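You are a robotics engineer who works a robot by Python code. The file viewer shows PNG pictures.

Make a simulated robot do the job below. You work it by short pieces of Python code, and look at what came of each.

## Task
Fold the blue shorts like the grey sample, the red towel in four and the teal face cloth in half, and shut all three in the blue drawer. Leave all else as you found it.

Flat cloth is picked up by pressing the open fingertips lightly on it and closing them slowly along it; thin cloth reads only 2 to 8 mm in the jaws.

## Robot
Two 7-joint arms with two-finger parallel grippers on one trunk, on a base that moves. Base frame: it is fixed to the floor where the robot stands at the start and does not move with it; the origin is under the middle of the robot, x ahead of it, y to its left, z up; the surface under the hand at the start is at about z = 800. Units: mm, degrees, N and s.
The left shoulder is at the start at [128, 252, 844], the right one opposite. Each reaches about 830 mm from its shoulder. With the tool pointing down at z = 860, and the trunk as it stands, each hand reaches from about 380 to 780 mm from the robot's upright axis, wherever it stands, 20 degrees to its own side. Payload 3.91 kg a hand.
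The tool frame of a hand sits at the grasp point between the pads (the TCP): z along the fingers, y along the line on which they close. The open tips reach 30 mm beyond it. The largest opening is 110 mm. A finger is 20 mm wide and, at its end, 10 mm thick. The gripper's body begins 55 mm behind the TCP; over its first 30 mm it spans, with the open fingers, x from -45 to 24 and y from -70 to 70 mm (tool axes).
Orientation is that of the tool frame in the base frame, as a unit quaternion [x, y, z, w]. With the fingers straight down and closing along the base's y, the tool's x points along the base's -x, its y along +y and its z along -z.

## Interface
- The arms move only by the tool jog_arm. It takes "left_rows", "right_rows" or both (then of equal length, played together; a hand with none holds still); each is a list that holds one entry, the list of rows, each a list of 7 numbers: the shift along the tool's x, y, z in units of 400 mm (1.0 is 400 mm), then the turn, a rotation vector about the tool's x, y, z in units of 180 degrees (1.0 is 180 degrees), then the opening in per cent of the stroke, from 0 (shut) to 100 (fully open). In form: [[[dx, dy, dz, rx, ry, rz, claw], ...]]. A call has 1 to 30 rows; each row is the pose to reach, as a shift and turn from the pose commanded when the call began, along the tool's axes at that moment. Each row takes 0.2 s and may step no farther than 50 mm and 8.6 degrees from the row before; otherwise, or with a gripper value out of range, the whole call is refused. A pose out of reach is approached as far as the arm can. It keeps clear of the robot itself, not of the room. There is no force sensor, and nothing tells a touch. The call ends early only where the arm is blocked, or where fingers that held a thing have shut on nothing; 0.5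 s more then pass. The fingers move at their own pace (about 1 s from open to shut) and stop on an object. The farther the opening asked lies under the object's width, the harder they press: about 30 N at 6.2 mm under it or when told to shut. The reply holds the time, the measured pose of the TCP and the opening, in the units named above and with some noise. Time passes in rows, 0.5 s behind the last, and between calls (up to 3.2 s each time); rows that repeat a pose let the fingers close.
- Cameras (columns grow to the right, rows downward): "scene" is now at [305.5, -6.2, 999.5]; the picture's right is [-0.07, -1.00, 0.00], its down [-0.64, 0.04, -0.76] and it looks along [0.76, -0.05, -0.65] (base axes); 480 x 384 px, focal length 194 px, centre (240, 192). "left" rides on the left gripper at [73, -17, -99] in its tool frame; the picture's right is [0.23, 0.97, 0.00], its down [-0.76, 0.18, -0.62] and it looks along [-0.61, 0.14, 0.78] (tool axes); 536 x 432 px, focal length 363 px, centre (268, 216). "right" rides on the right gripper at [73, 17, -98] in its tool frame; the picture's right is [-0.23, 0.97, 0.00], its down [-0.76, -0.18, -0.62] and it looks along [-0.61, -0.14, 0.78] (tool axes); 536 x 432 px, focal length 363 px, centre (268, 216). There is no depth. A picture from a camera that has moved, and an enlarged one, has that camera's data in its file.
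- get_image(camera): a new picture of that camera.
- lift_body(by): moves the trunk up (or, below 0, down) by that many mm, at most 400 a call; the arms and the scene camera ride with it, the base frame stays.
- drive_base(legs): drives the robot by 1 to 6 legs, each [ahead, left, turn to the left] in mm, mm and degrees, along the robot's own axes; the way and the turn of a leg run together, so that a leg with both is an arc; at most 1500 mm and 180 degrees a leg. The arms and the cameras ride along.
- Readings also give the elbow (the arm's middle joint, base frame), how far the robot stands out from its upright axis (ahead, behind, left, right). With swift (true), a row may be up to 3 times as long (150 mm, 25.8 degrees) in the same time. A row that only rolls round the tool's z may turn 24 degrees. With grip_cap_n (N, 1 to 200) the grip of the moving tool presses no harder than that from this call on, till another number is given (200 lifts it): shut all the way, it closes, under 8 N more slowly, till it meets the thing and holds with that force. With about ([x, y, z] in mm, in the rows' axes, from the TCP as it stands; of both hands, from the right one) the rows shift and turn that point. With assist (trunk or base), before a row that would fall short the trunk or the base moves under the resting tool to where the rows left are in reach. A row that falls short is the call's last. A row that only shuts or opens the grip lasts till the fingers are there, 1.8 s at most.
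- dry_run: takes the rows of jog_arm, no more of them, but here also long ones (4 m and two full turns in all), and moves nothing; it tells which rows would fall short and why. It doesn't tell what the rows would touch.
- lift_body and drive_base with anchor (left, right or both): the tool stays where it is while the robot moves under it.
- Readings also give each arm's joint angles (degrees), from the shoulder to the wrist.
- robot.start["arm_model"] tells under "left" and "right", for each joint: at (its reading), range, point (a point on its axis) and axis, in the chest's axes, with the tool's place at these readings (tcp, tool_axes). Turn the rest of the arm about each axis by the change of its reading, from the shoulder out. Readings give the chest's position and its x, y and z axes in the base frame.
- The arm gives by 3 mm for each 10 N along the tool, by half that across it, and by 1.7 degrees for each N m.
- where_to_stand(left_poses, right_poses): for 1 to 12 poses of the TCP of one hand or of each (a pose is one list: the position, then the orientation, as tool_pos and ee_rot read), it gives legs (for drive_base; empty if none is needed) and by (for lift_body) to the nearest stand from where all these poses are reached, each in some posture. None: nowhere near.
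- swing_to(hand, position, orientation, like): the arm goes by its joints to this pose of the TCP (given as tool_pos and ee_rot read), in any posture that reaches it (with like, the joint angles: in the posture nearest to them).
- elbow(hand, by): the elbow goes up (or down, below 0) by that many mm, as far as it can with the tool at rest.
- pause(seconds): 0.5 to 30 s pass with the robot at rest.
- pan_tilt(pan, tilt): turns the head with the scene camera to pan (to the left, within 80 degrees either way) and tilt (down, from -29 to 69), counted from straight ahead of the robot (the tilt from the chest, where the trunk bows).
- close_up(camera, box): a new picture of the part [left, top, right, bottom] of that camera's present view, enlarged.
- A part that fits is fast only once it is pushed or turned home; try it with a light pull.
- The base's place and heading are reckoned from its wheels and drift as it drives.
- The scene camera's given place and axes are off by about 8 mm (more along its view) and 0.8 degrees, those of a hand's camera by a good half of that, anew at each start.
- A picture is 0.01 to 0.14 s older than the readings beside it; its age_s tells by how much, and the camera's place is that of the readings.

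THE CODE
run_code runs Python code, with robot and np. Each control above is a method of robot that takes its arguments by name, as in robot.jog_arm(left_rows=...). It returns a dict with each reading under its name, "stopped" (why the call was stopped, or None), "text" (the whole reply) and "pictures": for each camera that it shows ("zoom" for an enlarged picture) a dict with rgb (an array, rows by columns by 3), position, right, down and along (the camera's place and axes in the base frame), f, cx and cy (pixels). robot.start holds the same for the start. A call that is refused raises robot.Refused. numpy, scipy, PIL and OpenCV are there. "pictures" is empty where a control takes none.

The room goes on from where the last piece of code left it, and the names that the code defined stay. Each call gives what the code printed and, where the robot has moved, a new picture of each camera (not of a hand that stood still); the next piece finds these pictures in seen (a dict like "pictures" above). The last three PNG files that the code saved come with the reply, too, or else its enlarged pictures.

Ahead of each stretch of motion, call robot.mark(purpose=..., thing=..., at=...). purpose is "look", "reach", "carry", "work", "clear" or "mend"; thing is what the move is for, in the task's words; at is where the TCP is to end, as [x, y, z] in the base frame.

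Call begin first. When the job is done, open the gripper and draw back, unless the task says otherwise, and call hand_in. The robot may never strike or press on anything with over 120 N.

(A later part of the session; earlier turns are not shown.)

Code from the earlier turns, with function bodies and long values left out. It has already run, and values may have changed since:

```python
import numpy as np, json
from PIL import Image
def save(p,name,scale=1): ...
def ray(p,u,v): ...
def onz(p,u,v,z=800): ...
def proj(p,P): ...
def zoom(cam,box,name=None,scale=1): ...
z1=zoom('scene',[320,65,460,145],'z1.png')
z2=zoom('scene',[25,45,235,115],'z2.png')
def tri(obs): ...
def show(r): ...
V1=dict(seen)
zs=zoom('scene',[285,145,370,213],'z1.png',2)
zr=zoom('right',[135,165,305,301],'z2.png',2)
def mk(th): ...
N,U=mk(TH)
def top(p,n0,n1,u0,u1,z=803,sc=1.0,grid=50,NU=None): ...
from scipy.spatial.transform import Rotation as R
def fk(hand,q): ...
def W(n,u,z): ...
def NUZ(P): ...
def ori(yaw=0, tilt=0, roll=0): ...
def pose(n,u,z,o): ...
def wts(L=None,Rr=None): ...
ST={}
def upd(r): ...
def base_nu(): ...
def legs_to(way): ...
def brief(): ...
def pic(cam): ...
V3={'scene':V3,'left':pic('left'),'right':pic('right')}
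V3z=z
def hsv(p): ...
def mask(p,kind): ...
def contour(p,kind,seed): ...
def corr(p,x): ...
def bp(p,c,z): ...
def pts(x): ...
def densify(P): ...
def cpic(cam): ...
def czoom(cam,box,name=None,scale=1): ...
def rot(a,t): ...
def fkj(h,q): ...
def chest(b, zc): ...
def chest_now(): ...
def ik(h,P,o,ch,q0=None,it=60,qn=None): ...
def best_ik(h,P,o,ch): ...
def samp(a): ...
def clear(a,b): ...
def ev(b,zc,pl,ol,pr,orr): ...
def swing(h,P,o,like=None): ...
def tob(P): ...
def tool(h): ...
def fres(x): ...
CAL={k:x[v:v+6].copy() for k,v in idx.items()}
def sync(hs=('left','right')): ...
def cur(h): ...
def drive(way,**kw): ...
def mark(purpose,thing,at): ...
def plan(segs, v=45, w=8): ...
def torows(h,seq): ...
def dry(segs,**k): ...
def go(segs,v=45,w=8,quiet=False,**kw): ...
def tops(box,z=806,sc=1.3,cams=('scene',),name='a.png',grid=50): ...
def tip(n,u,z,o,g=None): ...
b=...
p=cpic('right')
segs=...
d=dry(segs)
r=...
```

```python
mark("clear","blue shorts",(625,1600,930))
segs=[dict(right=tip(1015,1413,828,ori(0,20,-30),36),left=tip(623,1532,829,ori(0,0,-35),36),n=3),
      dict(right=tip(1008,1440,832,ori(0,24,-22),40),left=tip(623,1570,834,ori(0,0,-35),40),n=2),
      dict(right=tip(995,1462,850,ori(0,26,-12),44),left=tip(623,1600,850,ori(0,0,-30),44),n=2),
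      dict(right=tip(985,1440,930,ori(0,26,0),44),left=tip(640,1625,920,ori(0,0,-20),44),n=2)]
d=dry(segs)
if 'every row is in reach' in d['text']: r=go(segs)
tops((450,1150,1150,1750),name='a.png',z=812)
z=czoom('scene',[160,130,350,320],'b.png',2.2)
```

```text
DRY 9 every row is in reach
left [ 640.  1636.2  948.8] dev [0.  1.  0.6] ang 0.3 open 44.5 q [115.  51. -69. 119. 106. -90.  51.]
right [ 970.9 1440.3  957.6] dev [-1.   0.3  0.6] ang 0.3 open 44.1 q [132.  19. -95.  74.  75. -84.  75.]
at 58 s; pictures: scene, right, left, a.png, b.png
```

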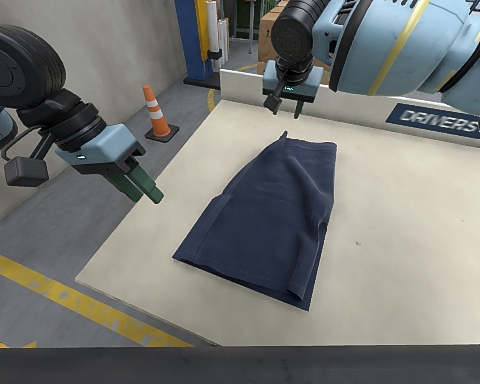

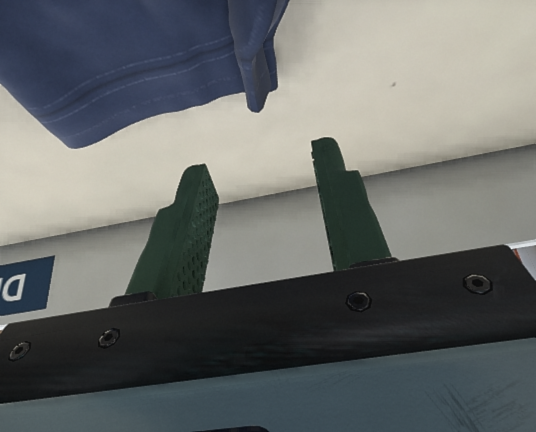

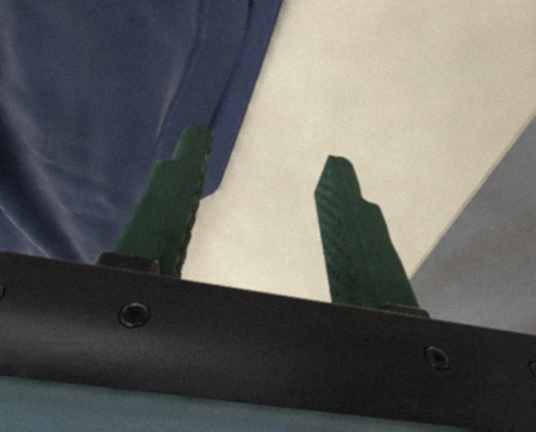

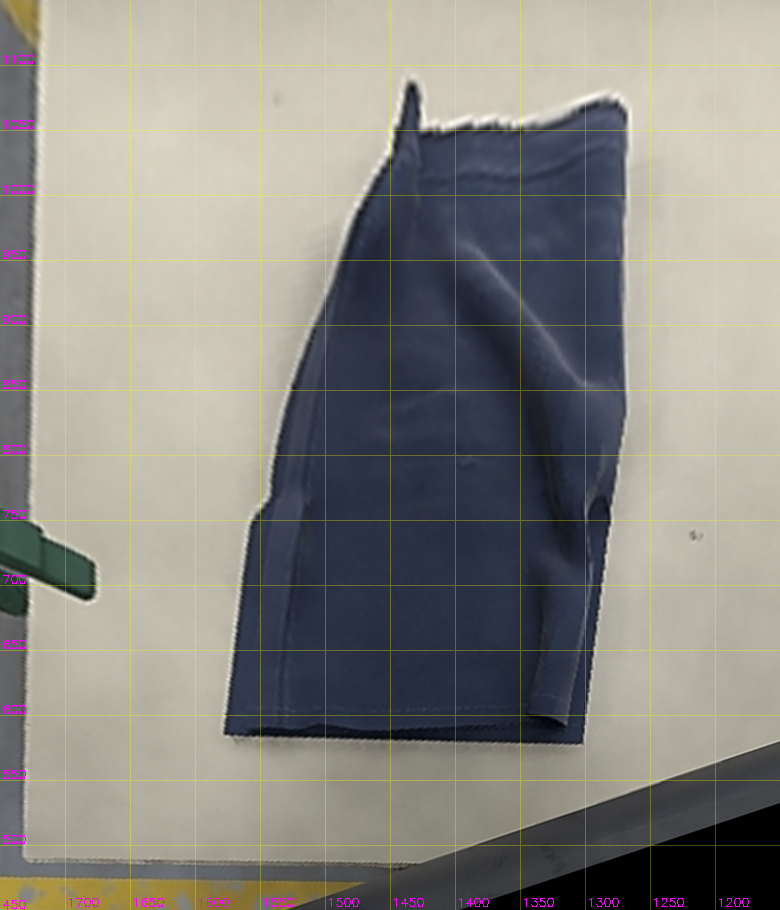

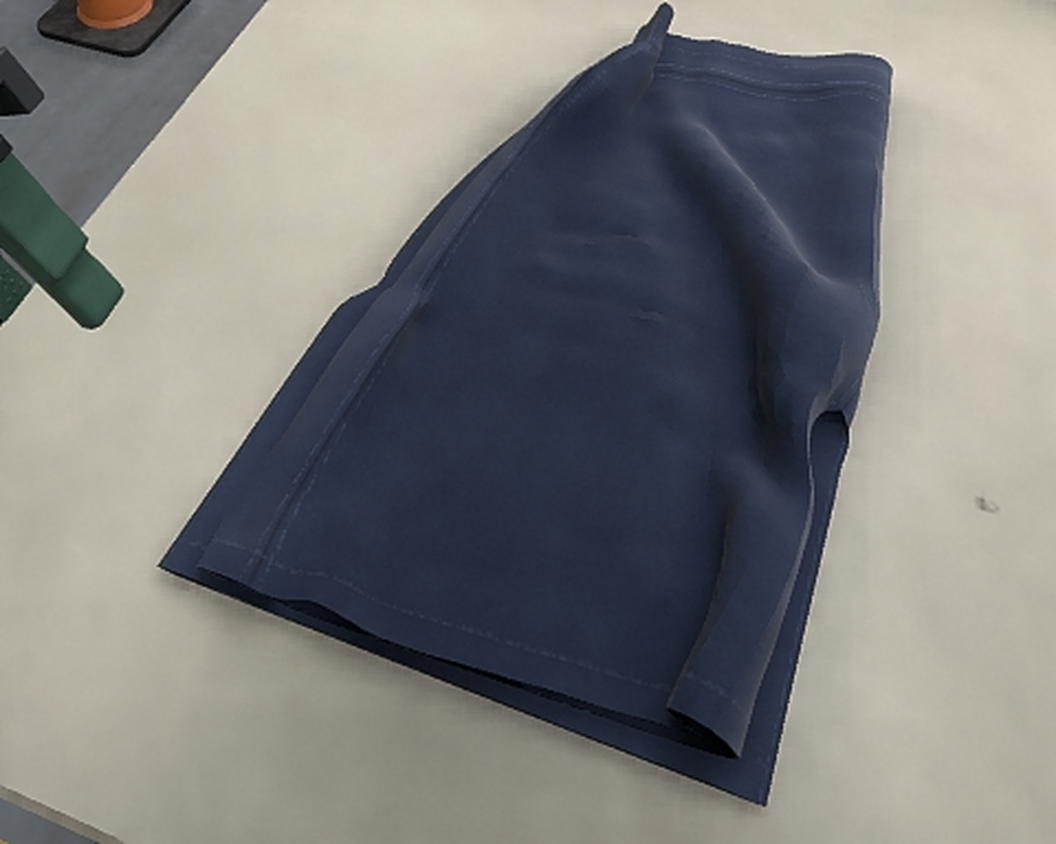

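```python
cs,cr,c1=corr(zs,CAL['scene']),corr(zr,CAL['right']),corr(z1,CAL['scene'])
for nm,ob in dict(topL=[(cs,70/2,372/2),(cr,986/2,408/2),(c1,35,183)],legB=[(cs,818/2,409/2),(cr,88/2,473/2),(c1,417,200)],waistR=[(cs,640/2,264/2),(cr,271/2,672/2),(c1,296,158)],foldR=[(cs,680/2,622/2),(cr,291/2,104/2),(c1,406,254)],legA=[(cs,852/2,443/2),(c1,441,210)],waistL=[(cs,280/2,141/2),(c1,105,130)]).items():
    X,e=tri(ob);print(nm,NUZ(X).round(),e)
Image.fromarray(np.hstack([top(cs,880,1230,-20,400,z=812,sc=1.6),top(cr,880,1230,-20,400,z=812,sc=1.6)])).save('a.png')
zw=czoom('scene',[255,120,345,192],'b.png',2);zw2=czoom('right',[30,0,310,190],'c.png',1.6)
```

```text
topL [933. 320. 809.] [array([-0.6,  0.9]), array([-0.7,  0.4]), array([-0.1, -0.8])]
legB [1117.   30.  800.] [array([-1.2,  1. ]), array([-1.1,  0.4]), array([ 0.1, -0.8])]
waistR [1186.  126.  806.] [array([-0.7,  0.5]), array([0.5, 1. ]), array([1.1, 0.1])]
foldR [919.  50. 808.] [array([-2.6,  0.1]), array([0.3, 1.7]), array([3.7, 0.7])]
legA [1107.   12.  797.] [array([-0.4, -0.3]), array([0.3, 0.2])]
waistL [1200.  314.  805.] [array([0.3, 0.2]), array([-0.3, -0.1])]
at 58 s; pictures: a.png, b.png, c.png
```

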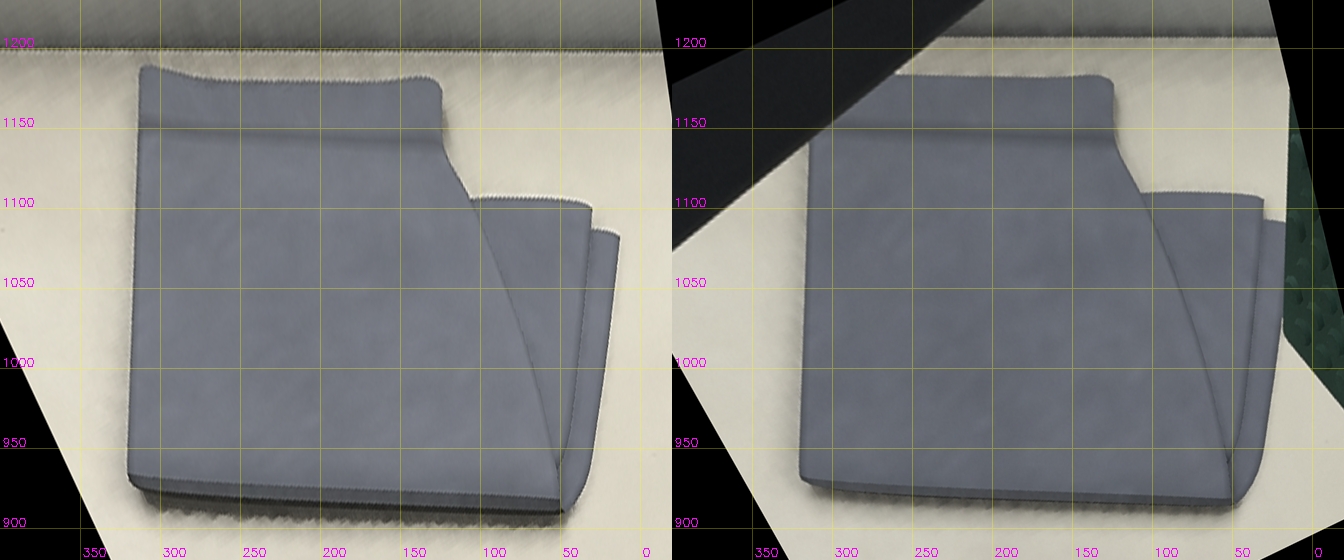

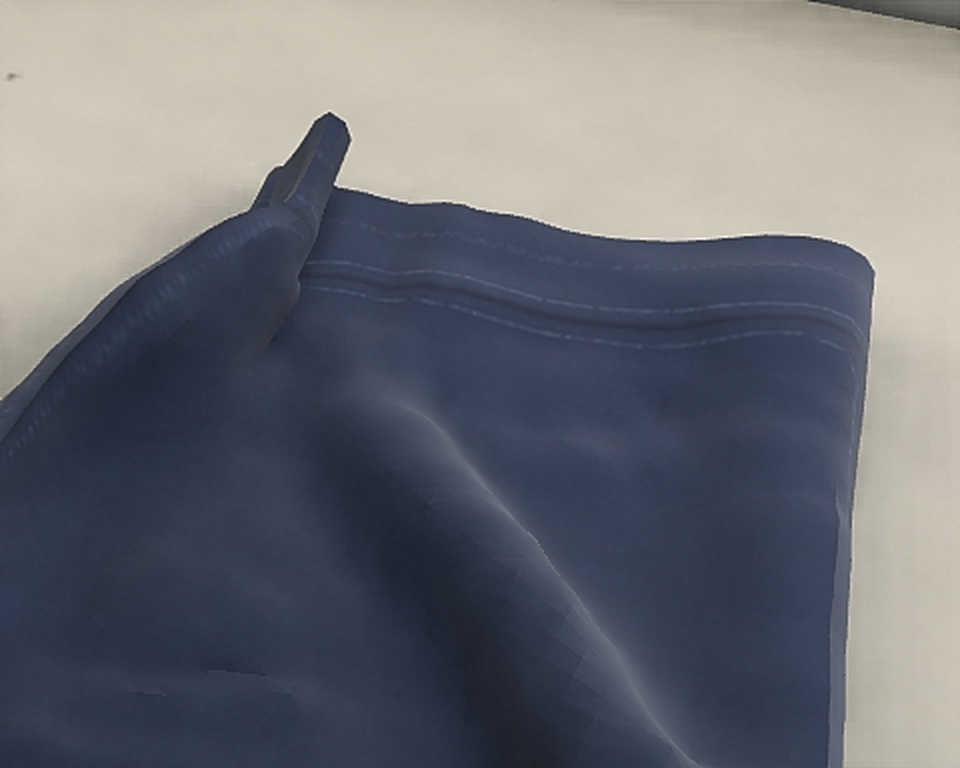

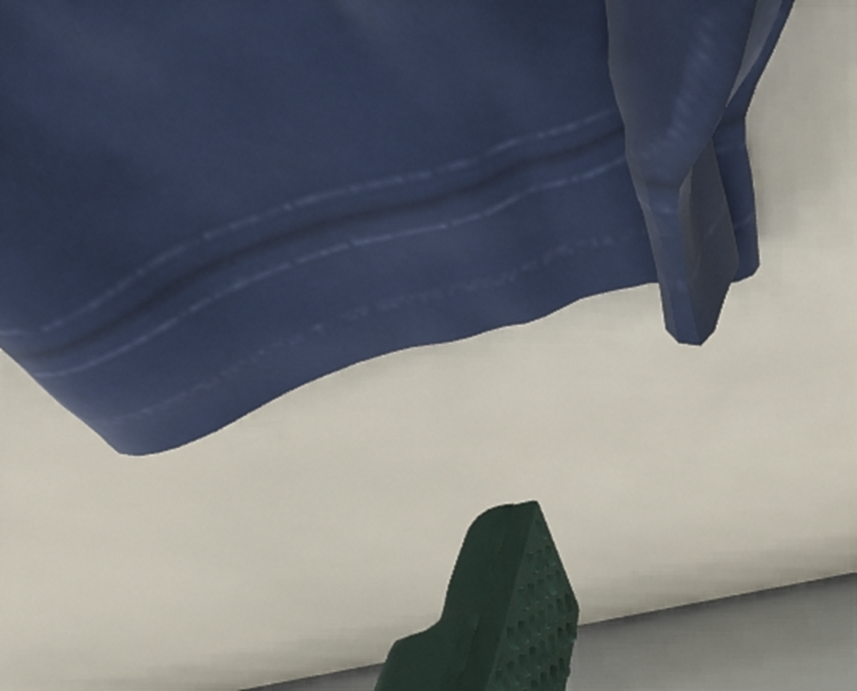

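```python
def ori2(yaw=0,fwd=0,left=0):
    return R.from_rotvec(-U*np.radians(fwd))*R.from_rotvec(N*np.radians(left))*ori(yaw)
print(NUZ(ori2(-90,10,-15).apply([0,0,1])).round(2),NUZ(ori2(-90,0,0).apply([1,0,0])).round(2))
def chk(b,Lp,Rp,zc=1071):
    ch=chest(b,zc);o=[]
    for h,pp in(('left',Lp),('right',Rp)):
        if pp is None: o.append(None);continue
        a=ik(h,W(*pp[0]),pp[1],ch,ST[h+'_joint angles'],it=80);o.append(a)
        print(' ',b,h,a['q'].round(),'err',round(a['err']),'mg',round(a['mg']),'elb',NUZ(a['pts'][1]).round(),'wr',NUZ(a['pts'][2]).round())
    if all(x is not None for x in o): print('  clear',round(clear(*o)))
chk((370,1365,0),tip(1026,1425,802,ori2(-90,-5,-15)),tip(1026,1300,802,ori2(90,-5,15)))
chk((370,1365,0),tip(900,1425,970,ori2(-90,10,-15)),tip(900,1300,970,ori2(90,10,15)))
chk((150,1365,0),tip(585,1425,830,ori2(-90,35,-15)),tip(585,1300,830,ori2(90,35,15)))
```

```text
[ 0.17 -0.26 -0.95] [-0.  1.  0.]
  (370, 1365, 0) left [113.   8. -78.  45.  91. -87. -54.] err 0 mg 28 elb [ 777. 1636. 1014.] wr [1045. 1482. 1014.]
  (370, 1365, 0) right [113.   9. -78.  45.  91. -87. -54.] err 0 mg 28 elb [ 777. 1090. 1014.] wr [1045. 1243. 1014.]
  clear 169
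  (370, 1365, 0) left [129.  30. -79. 101.  94. -86. -19.] err 0 mg 29 elb [ 747. 1758. 1104.] wr [ 863. 1482. 1179.]
  (370, 1365, 0) right [129.  31. -78. 101.  94. -86. -19.] err 0 mg 29 elb [ 745.  968. 1103.] wr [ 863. 1243. 1179.]
  clear 169
  (150, 1365, 0) left [111.  36. -92. 140.  40. -85.  10.] err 0 mg 4 elb [ 508. 1787. 1001.] wr [ 463. 1482. 1004.]
  (150, 1365, 0) right [110.  37. -91. 140.  40. -84.   9.] err 0 mg 4 elb [504. 937. 999.] wr [ 463. 1243. 1004.]
  clear 169
at 58 s; pictures: none, as the robot has not moved
```

```python
mark("reach","blue shorts, waistband",(1026,1360,890))
r=drive([(362,1362,0)]);brief()
tops((700,1150,1200,1650),name='a.png',z=810,sc=2)
segs=[dict(left=tip(1024,1410,865,ori2(-90,-5,-15),60),right=tip(1024,1290,865,ori2(90,-5,15),60))]
d=dry(segs)
```

```text
t 59.7 base [ 358.8 1364.3   -0.1] out [710.0, 310.0, 570.0, 400.0] chest [ 418. 1362. 1073.] bow 32.2 travel [-325.0, 190.0]
  left [ 784.6 1532.2  949.2] open 44.5 q [115.0, 51.3, -69.1, 119.3, 106.4, -90.0, 50.8] elb [ 666. 1855. 1044.]
  right [1035.2 1239.8  957.8] open 44.1 q [132.4, 18.4, -94.8, 73.6, 74.8, -84.0, 74.7] elb [ 756. 1033. 1117.]
DRY 14 every row is in reach
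at 60 s; pictures: scene, right, left, a.png
```

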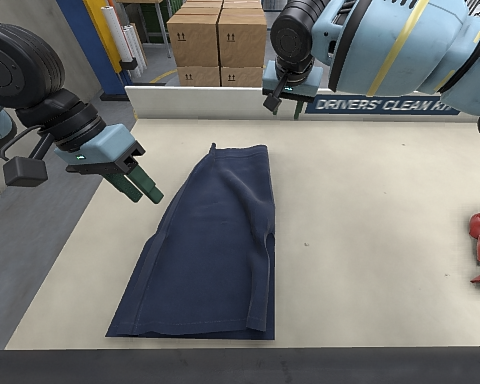

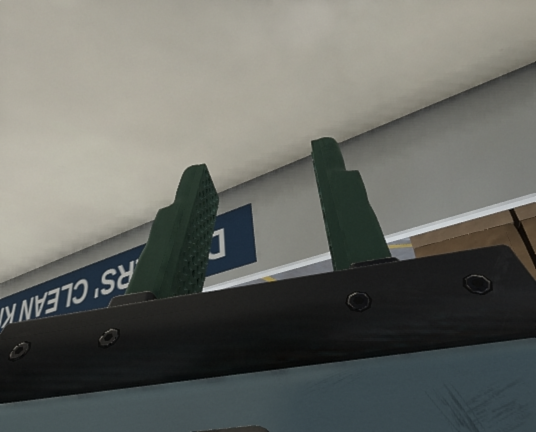

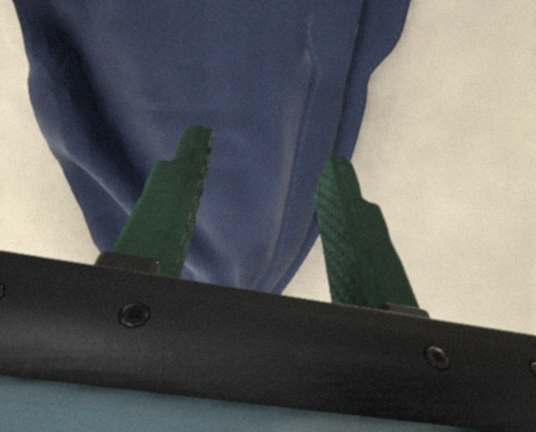

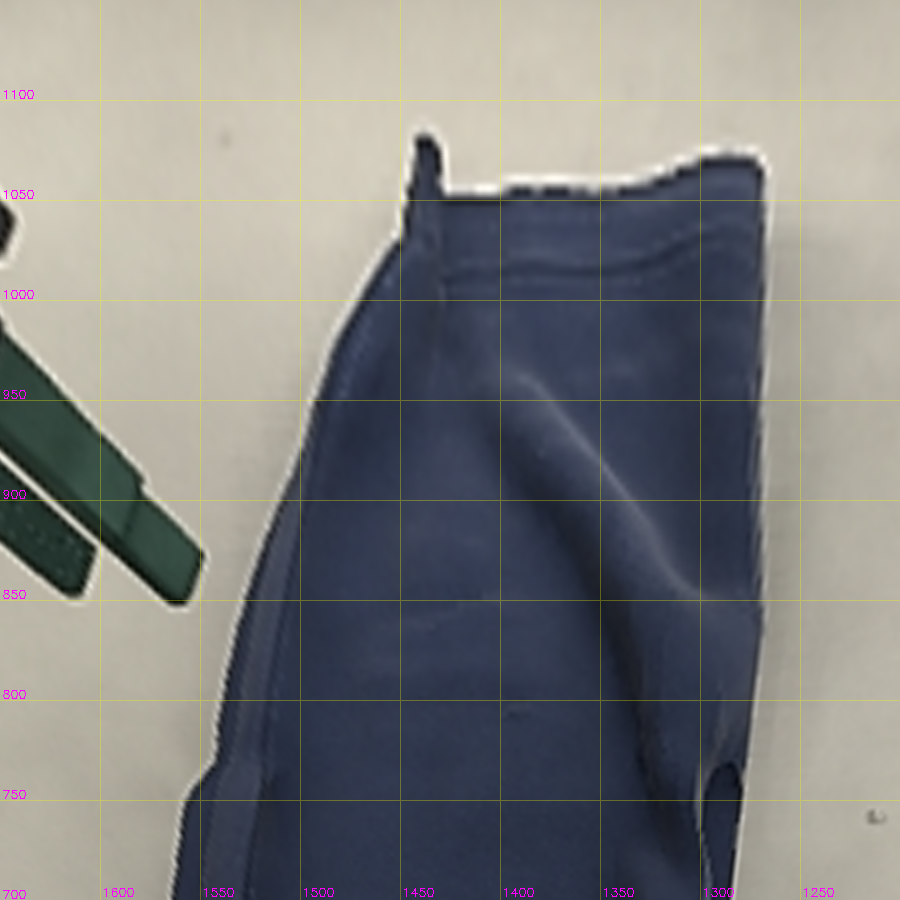

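```python
r=go([dict(left=tip(1024,1405,860,ori2(-90,-5,-17),60),right=tip(1024,1285,860,ori2(90,-5,17),60))])
tops((900,1130,1220,1520),name='a.png',z=808,sc=2.2,cams=('left','right'),grid=20)
```

```text
left [1027.4 1412.4  888.7] dev [ 0.9 -1.3  0.1] ang 0.2 open 58.1 q [118.   4. -73.  38.  91. -91. -55.]
right [1026.9 1276.   888.7] dev [ 0.4 -0.2  0.1] ang 0.4 open 59.3 q [121.  10. -83.  43. 102. -88. -57.]
at 63 s; pictures: scene, right, left, a.png
```

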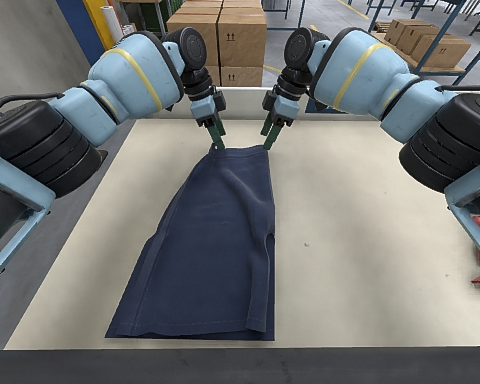

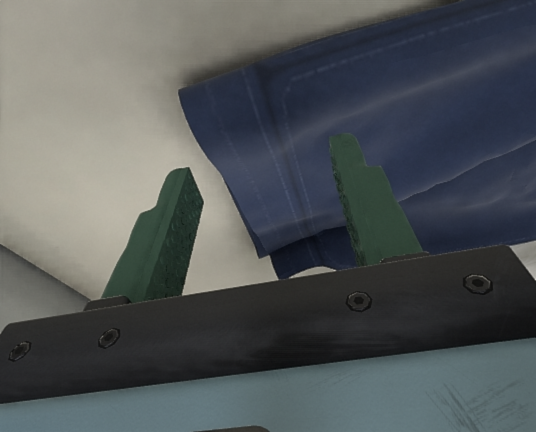

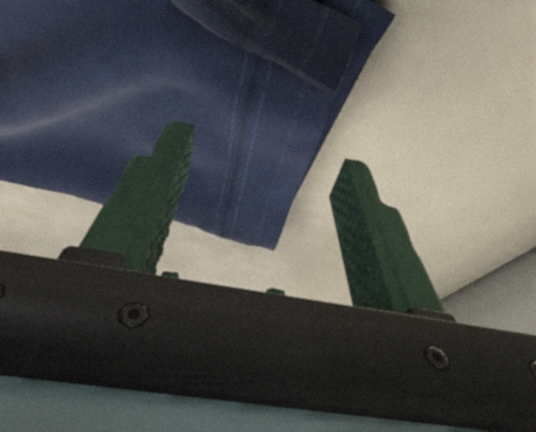

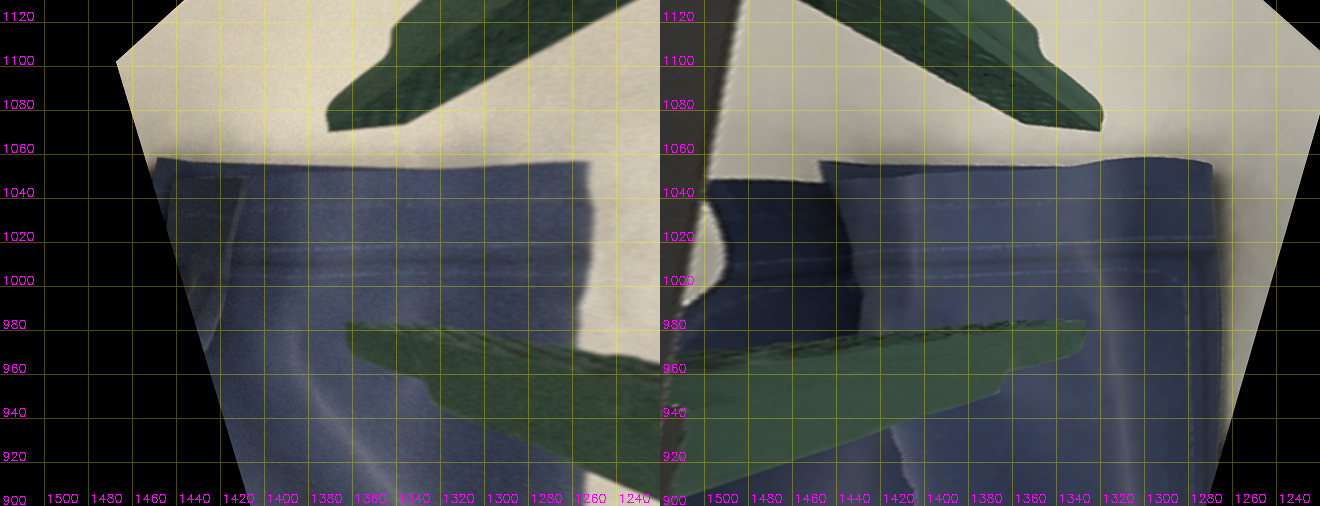

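```python
oL,oR=ori2(-90,-5,-17),ori2(90,-5,17)
mark("reach","blue shorts, waistband",(1032,1437,832))
segs=[dict(left=tip(1030,1408,818,oL),right=tip(1030,1290,845,oR),n=2),
      dict(left=tip(1030,1452,815,oL),right=tip(1030,1297,830,oR),n=3),
      dict(left=tip(1030,1440,815,oL),right=tip(1030,1298,818,oR),n=1),
      dict(left=tip(1030,1428,811,oL),right=tip(1030,1298,811,oR),n=1),
      dict(left=tip(1030,1428,803,oL),right=tip(1030,1298,803,oR),n=2)]
d=dry(segs)
if 'every row is in reach' in d['text']: r=go(segs)
```

```text
DRY 9 every row is in reach
left [1033.1 1436.6  832.6] dev [ 0.6 -0.2  1. ] ang 0.2 open 57.8 q [113.   6. -75.  37.  90. -87. -60.]
right [1032.7 1289.1  831.4] dev [ 0.2 -0.2 -0.2] ang 0.3 open 59.3 q [116.   6. -83.  36.  99. -84. -61.]
at 65 s; pictures: scene, right, left
```

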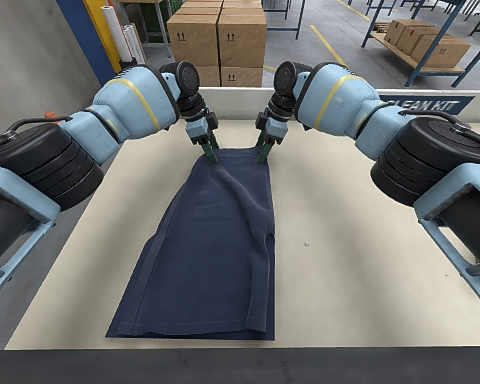

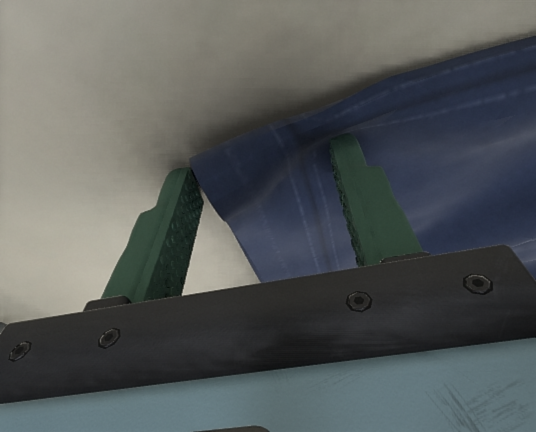

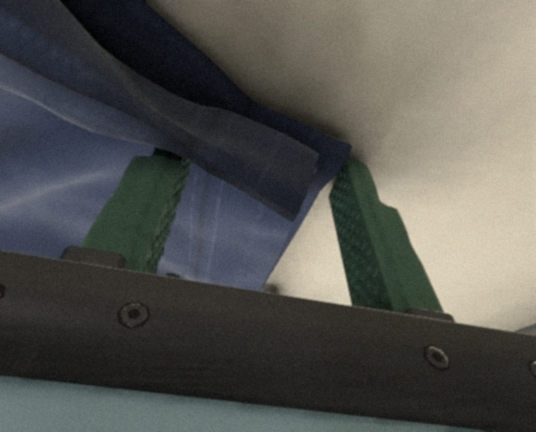

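```python
mark("work","blue shorts, pinch the waistband",(1005,1437,830))
r=go([dict(left=tip(1030,1428,800.7,oL),right=tip(1030,1298,798.5,oR),n=1)])
r=go([dict(left=tip(1004,1428,799.3,oL,0),right=tip(1004,1298,797.2,oR,0),n=11),dict(left=(None,None,0),right=(None,None,0),n=2)])
```

```text
left [1031.7 1436.6  832.8] dev [-0.8 -0.1  3.5] ang 0.2 open 60.0 q [113.   6. -75.  37.  90. -87. -60.]
right [1032.7 1288.9  831.1] dev [ 0.2 -0.3  4. ] ang 0.3 open 58.9 q [115.   5. -83.  35.  99. -84. -61.]
left [1007.6 1433.6  833.6] dev [ 1.1 -3.2  5.7] ang 0.6 open 8.0 q [111.  12. -74.  52.  90. -86. -52.]
right [1007.5 1291.6  832.2] dev [1.  2.4 6.4] ang 0.7 open 7.6 q [116.  13. -86.  52. 100. -81. -52.]
at 69 s; pictures: scene, right, left
```

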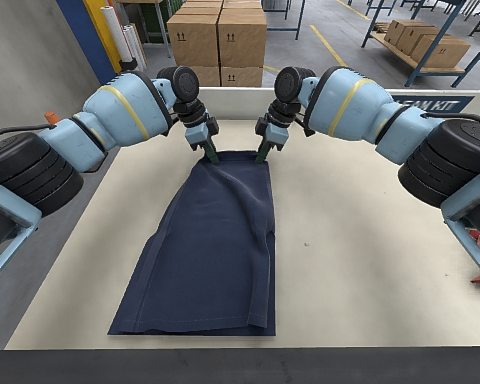

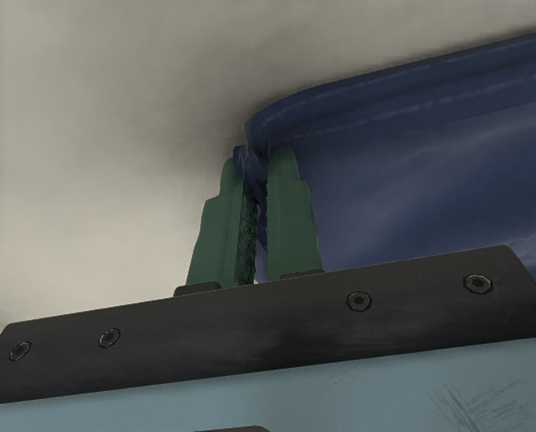

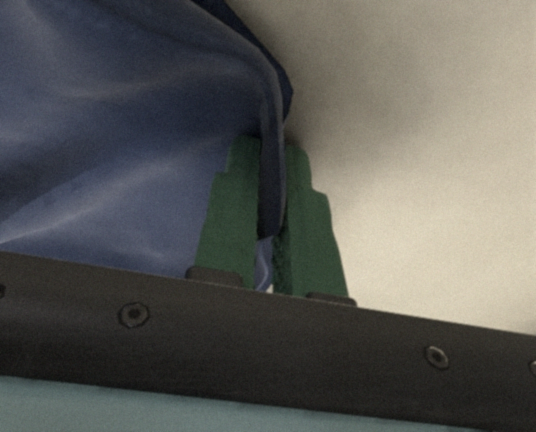

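```python
mark("work","blue shorts, fold the waist over the legs",(915,1437,980))
def both(n,z,f,g=None,uL=1428,uR=1298,lean=17,**k): return dict(left=tip(n,uL,z,ori2(-90,f,-lean),g),right=tip(n,uR,z,ori2(90,f,lean),g),**k)
r=go([both(1000,825,-4,n=2) if False else dict(both(1000,825,-4),n=2),dict(both(982,870,0),n=2),dict(both(955,915,4),n=2),dict(both(920,950,8),n=2)])
```

```text
left [ 916.7 1435.2  977.5] dev [ 0.7 -1.5 -0.9] ang 0.3 open 7.2 q [121.  28. -71.  94.  90. -89. -26.]
right [ 916.6 1290.4  977.2] dev [ 0.6  1.2 -1.2] ang 0.5 open 7.2 q [128.  29. -82.  94.  97. -82. -26.]
at 71 s; pictures: scene, right, left
```

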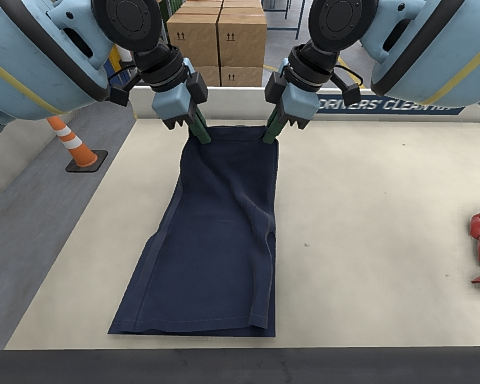

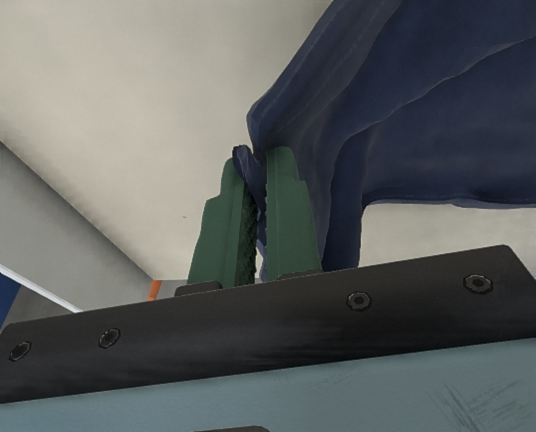

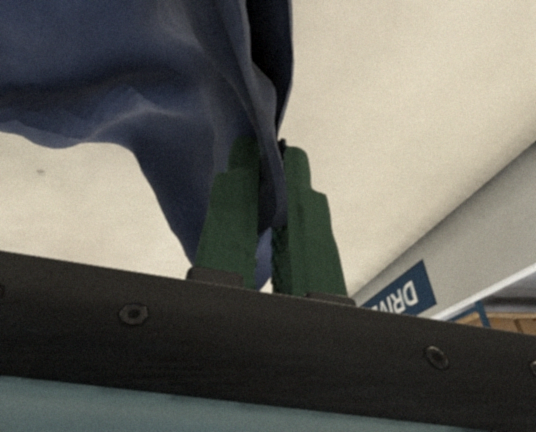

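```python
mark("work","blue shorts, fold the waist over the legs",(572,1437,850))
b=base_nu();r=drive([(b[0]-243,b[1],b[2])]);brief()
p=cpic('scene');tops((450,1000,1150,1700),name='b.png',z=806,sc=1.4)
segs=[dict(both(640,922,16),n=2),dict(both(608,880,25),n=2),dict(both(588,832,33),n=3)]
d=dry(segs)
if 'every row is in reach' in d['text'] and not r['stopped']: r=go(segs)
tops((450,1000,1150,1700),name='a.png',z=812,sc=1.4)
```

```text
t 73.2 base [ 117.7 1355.     0. ] out [610.0, 310.0, 460.0, 460.0] chest [ 176. 1361. 1073.] bow 32.3 travel [-325.0, 190.0]
  left [ 672.8 1435.   977.9] open 7.2 q [120.6, 28.2, -71.2, 94.0, 89.9, -89.1, -25.6] elb [ 500. 1746. 1062.]
  right [ 672.8 1290.2  977.5] open 7.2 q [128.4, 29.1, -82.2, 93.4, 96.6, -81.8, -26.2] elb [ 496.  973. 1099.]
DRY 7 every row is in reach
left [ 570.8 1435.9  856.6] dev [-1.5 -0.8  0.5] ang 0.6 open 7.2 q [106.  39. -84. 133.  45. -78.  -0.]
right [ 571.7 1290.8  856.3] dev [-0.7  1.6  0.2] ang 0.4 open 6.8 q [117.  38. -95. 133.  46. -73.   6.]
at 75 s; pictures: scene, right, left, b.png, a.png
```

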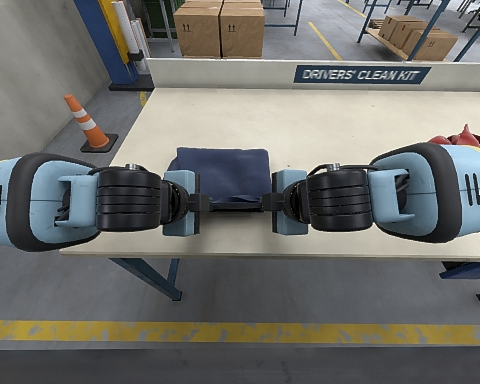

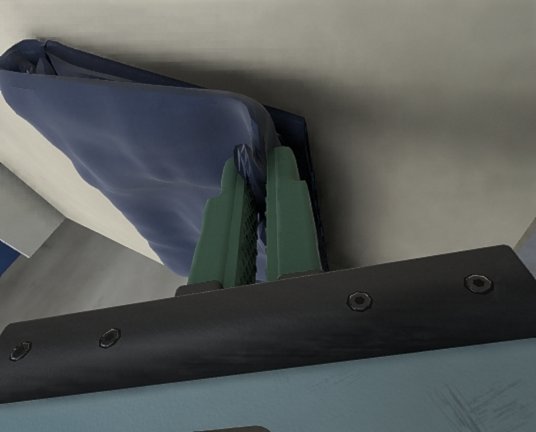

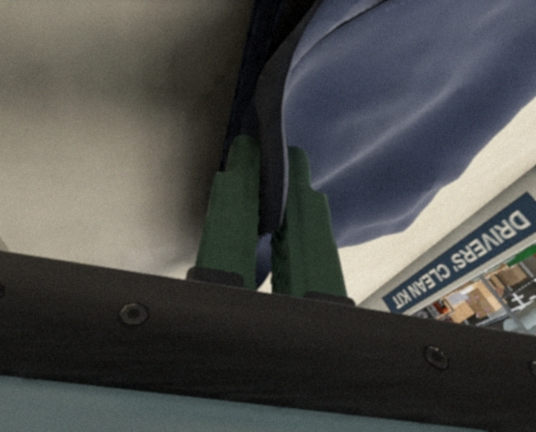

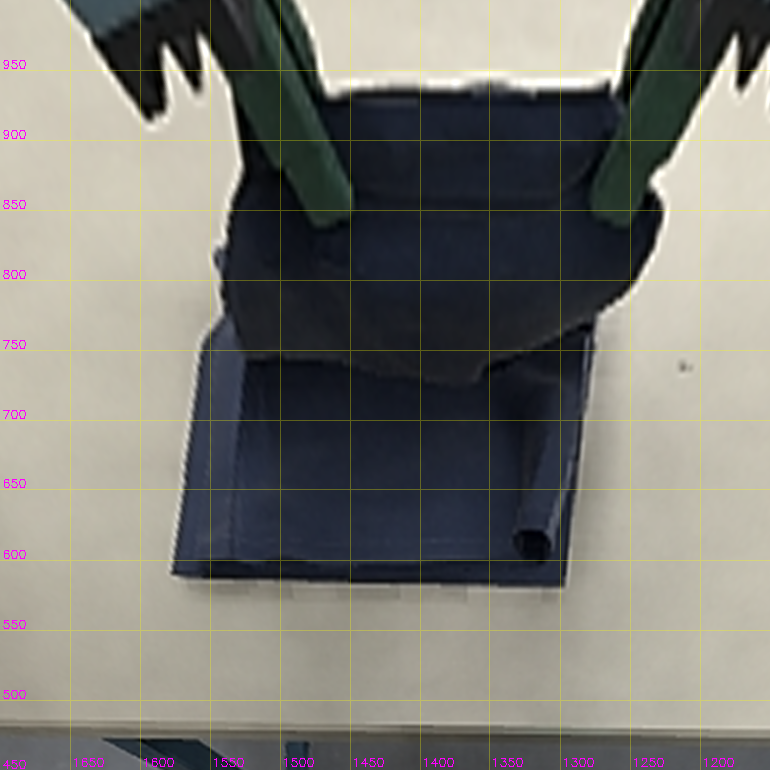

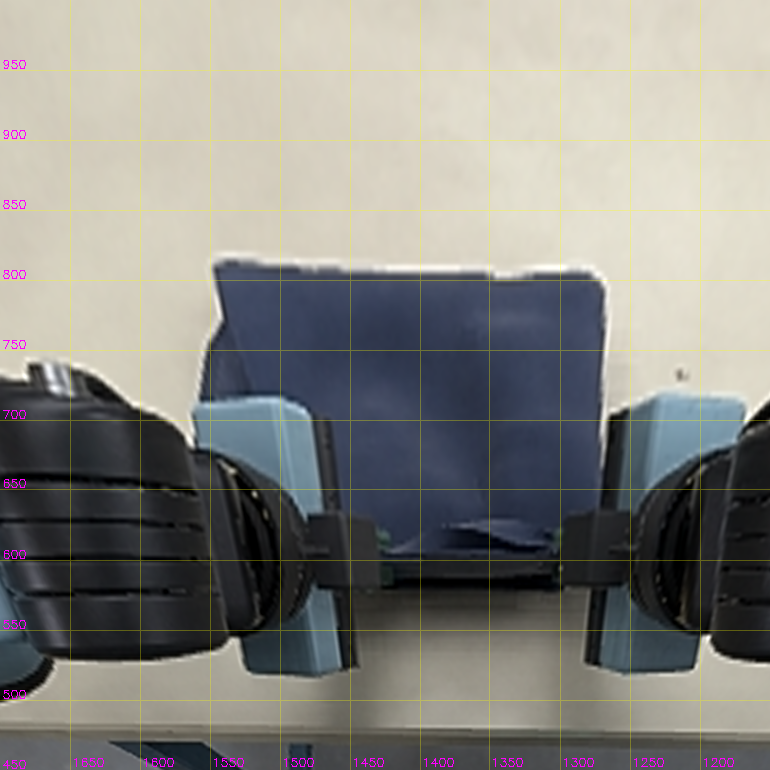

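```python
mark("clear","blue shorts",(560,1480,940))
segs=[dict(both(582,829,37),n=1),dict(both(578,829,37,40),n=3),dict(both(548,830,28,44),n=2),dict(both(528,842,18,44,1435,1291),n=2),dict(both(545,915,5,44,1470,1250),n=3)]
d=dry(segs)
if 'every row is in reach' in d['text']: r=go(segs)
tops((450,1000,1150,1700),name='a.png',z=812,sc=1.4)
```

```text
DRY 11 every row is in reach
left [ 543.3 1478.6  943. ] dev [ 0.8 -0.2 -0.6] ang 0.2 open 42.2 q [116.  44. -70. 125.  93. -88. -10.]
right [ 543.2 1241.4  943. ] dev [ 0.7  0.2 -0.6] ang 0.3 open 44.1 q [127.  46. -83. 125.  97. -79. -11.]
at 78 s; pictures: scene, right, left, a.png
```

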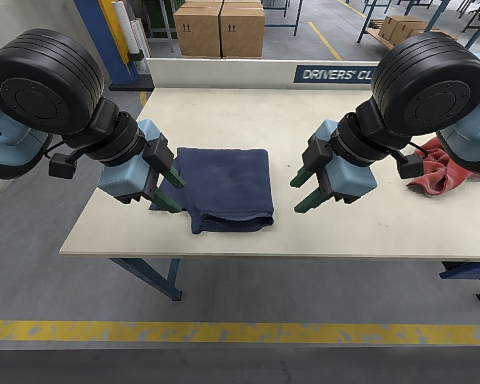

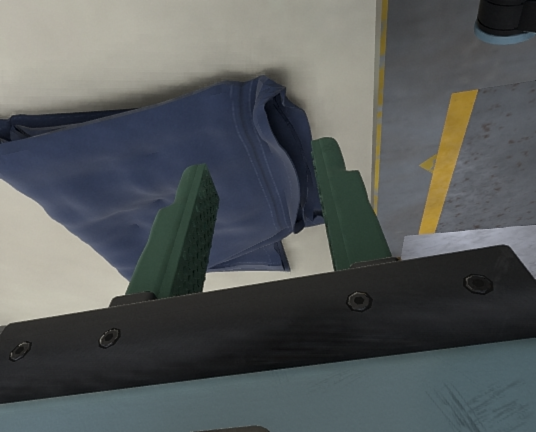

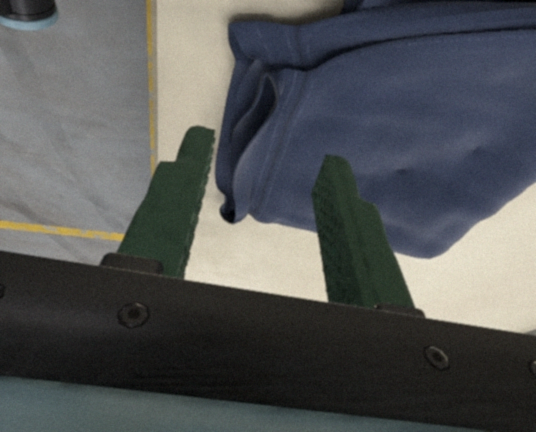

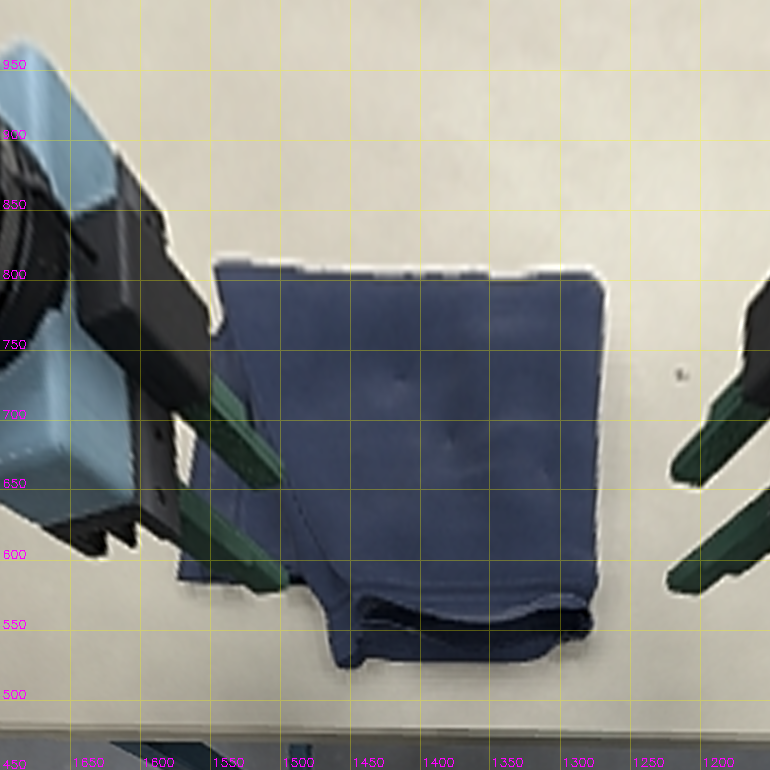

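```python
za=czoom('scene',[165,170,285,250],'a.png',2)
zb=czoom('right',[180,60,380,260],'b.png',1.6)
zc_=czoom('left',[190,0,440,240],'c.png',1.6)
```

```text
at 78 s; pictures: a.png, b.png, c.png
```

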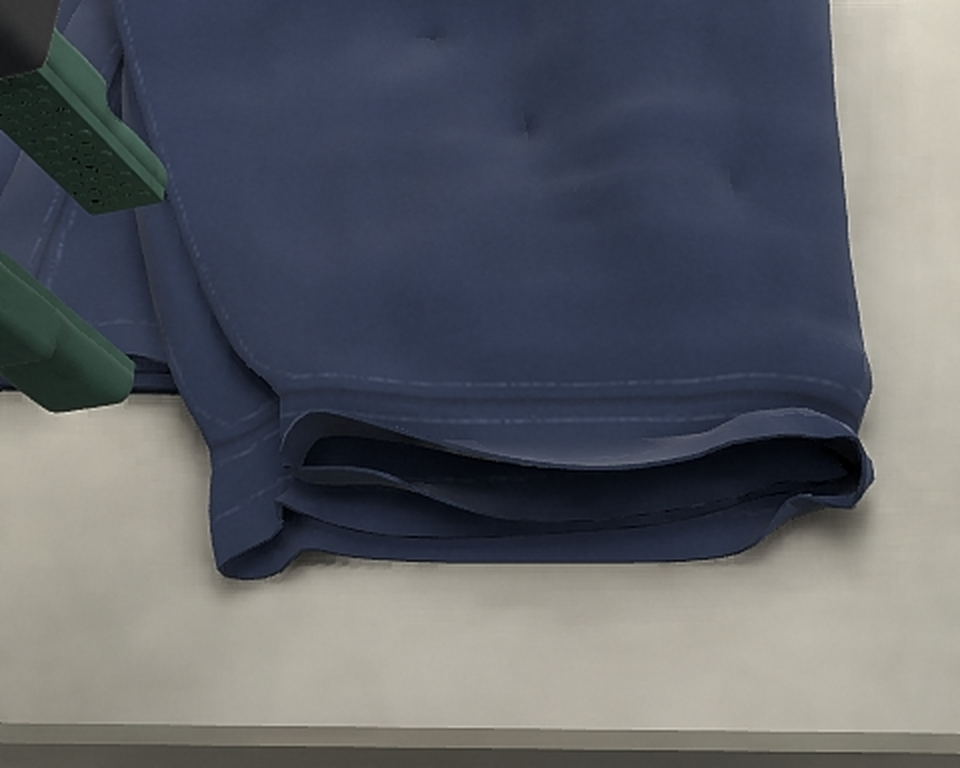

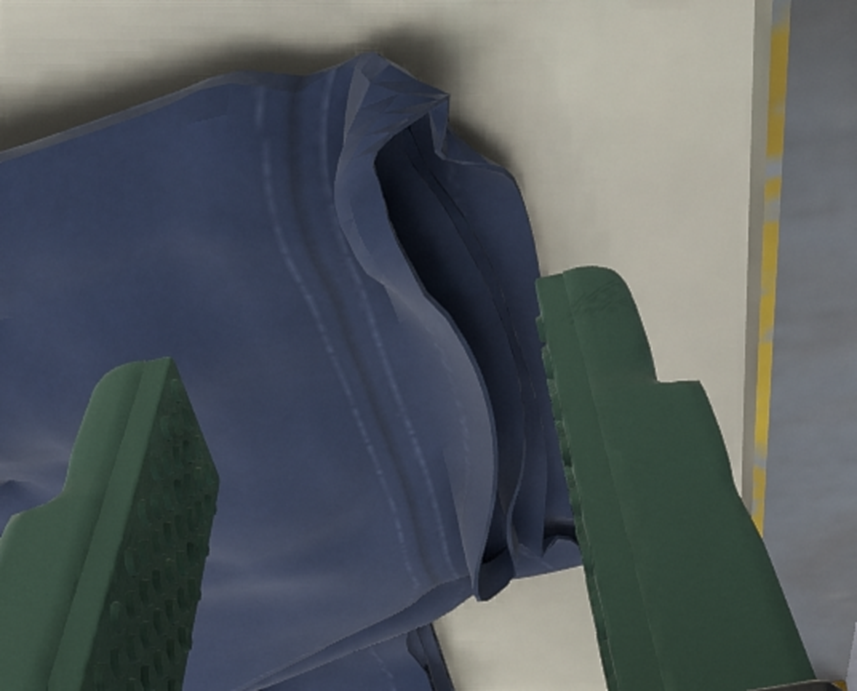

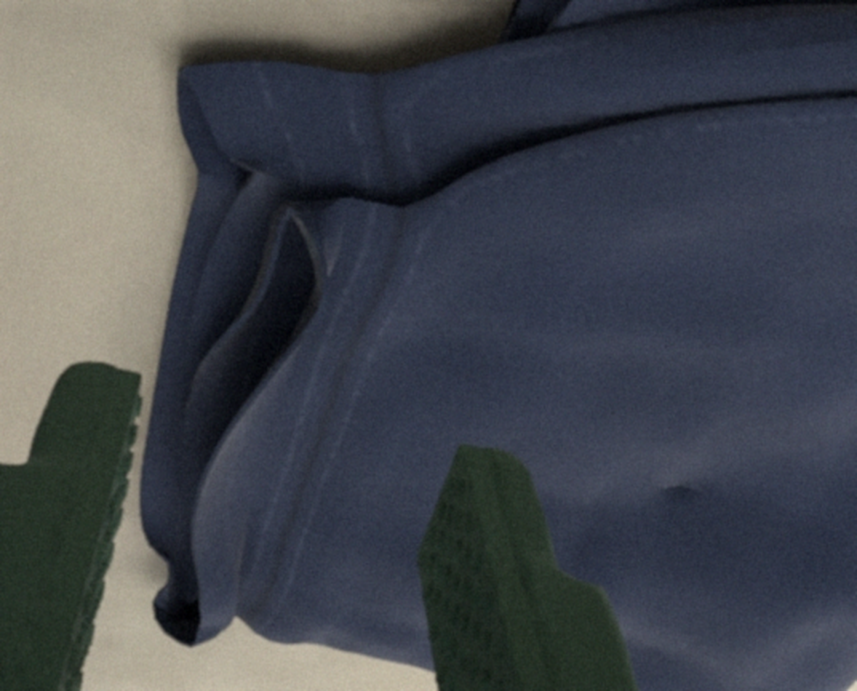

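```python
mark("reach","red towel",(640,780,1030))
r=drive([(200,780,0)]);brief()
T0=czoom('scene',[165,110,315,230],'a.png',2.2)
```

```text
t 83.7 base [203.9 795.8  -0.5] out [480.0, 310.0, 530.0, 540.0] chest [ 264.  796. 1072.] bow 32.3 travel [-324.0, 190.0]
  left [632.2 912.  942.9] open 42.2 q [115.7, 43.6, -70.3, 125.0, 92.7, -87.7, -9.5] elb [ 544. 1256. 1041.]
  right [631.2 674.6 942.8] open 44.1 q [127.1, 45.9, -83.4, 125.1, 96.7, -78.6, -10.5] elb [ 530.  325. 1086.]
at 84 s; pictures: scene, right, left, a.png
```

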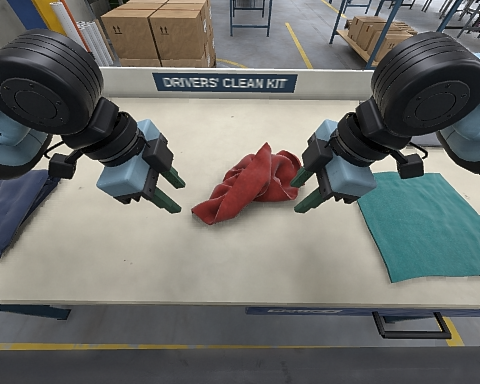

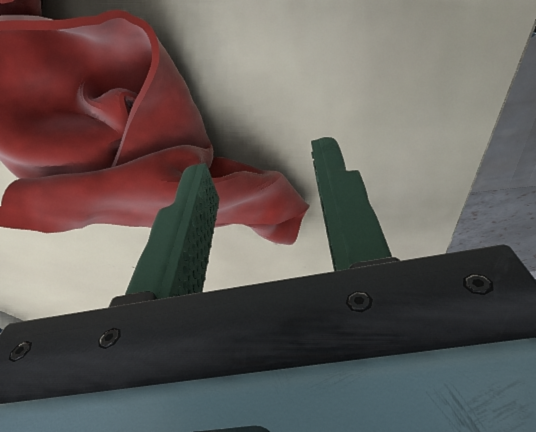

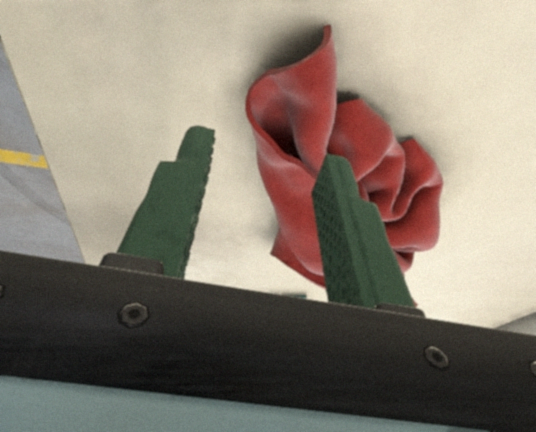

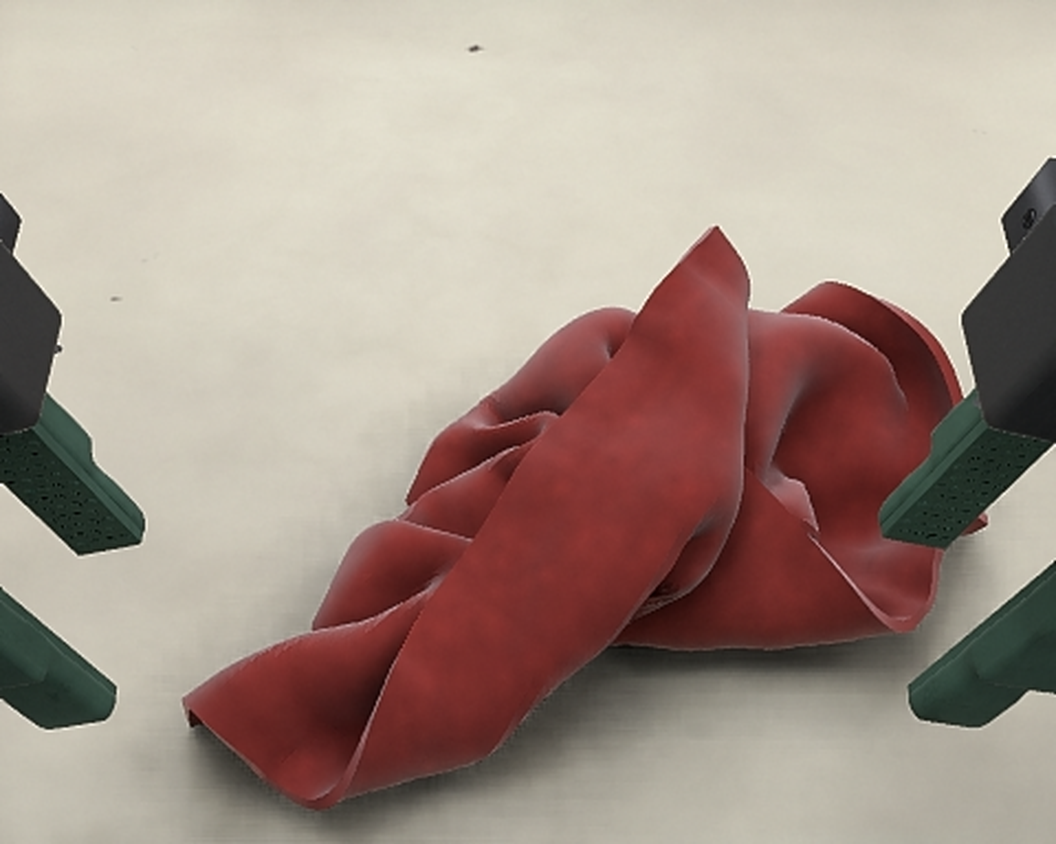

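```python
TL=czoom('left',[215,0,475,300],'a.png',1.8);TRt=czoom('right',[0,0,330,265],'b.png',1.8)
pl=cpic('left');pr=cpic('right')
A_,e=tri([(T0,185/2.2,702/2.2),(pl,329,25)]);print('A',NUZ(A_).round(),e)
B_,e=tri([(T0,715/2.2,228/2.2),(pl,272,254)]);print('B',NUZ(B_).round(),e)
cV=corr(V3['right'],CAL['right']);cz=corr(V3z,CAL['scene'])
for nm,ob in dict(A=[(cV,351,107),(cz,793/2,588/2)],B=[(cV,300,227),(cz,922/2,415/2)]).items():
    X,e=tri(ob);print(nm,NUZ(X).round(),e)
im=Image.fromarray(V3['right']['rgb'][85:245,225:370]).resize((145*5,160*5),Image.LANCZOS)
im2=Image.fromarray(V1['left']['rgb'][160:250,175:315]).resize((140*5,90*5),Image.LANCZOS)
cv=Image.new('RGB',(1430,800));cv.paste(im,(0,0));cv.paste(im2,(730,0));cv.paste(Image.fromarray(z2['rgb'][120:250,240:480]).resize((700,380),Image.LANCZOS),(730,430));cv.save('c.png')
```

```text
A [674. 906. 806.] [array([-1.9,  4.5]), array([4.4, 4.8])]
B [700. 752. 923.] [array([-28.9,  86.3]), array([35.9, 64.9])]
A [669. 904. 808.] [array([-0., -0.]), array([-0. , -0.1])]
B [816. 723. 896.] [array([0.6, 0.5]), array([0.5, 0.5])]
at 84 s; pictures: a.png, b.png, c.png
```

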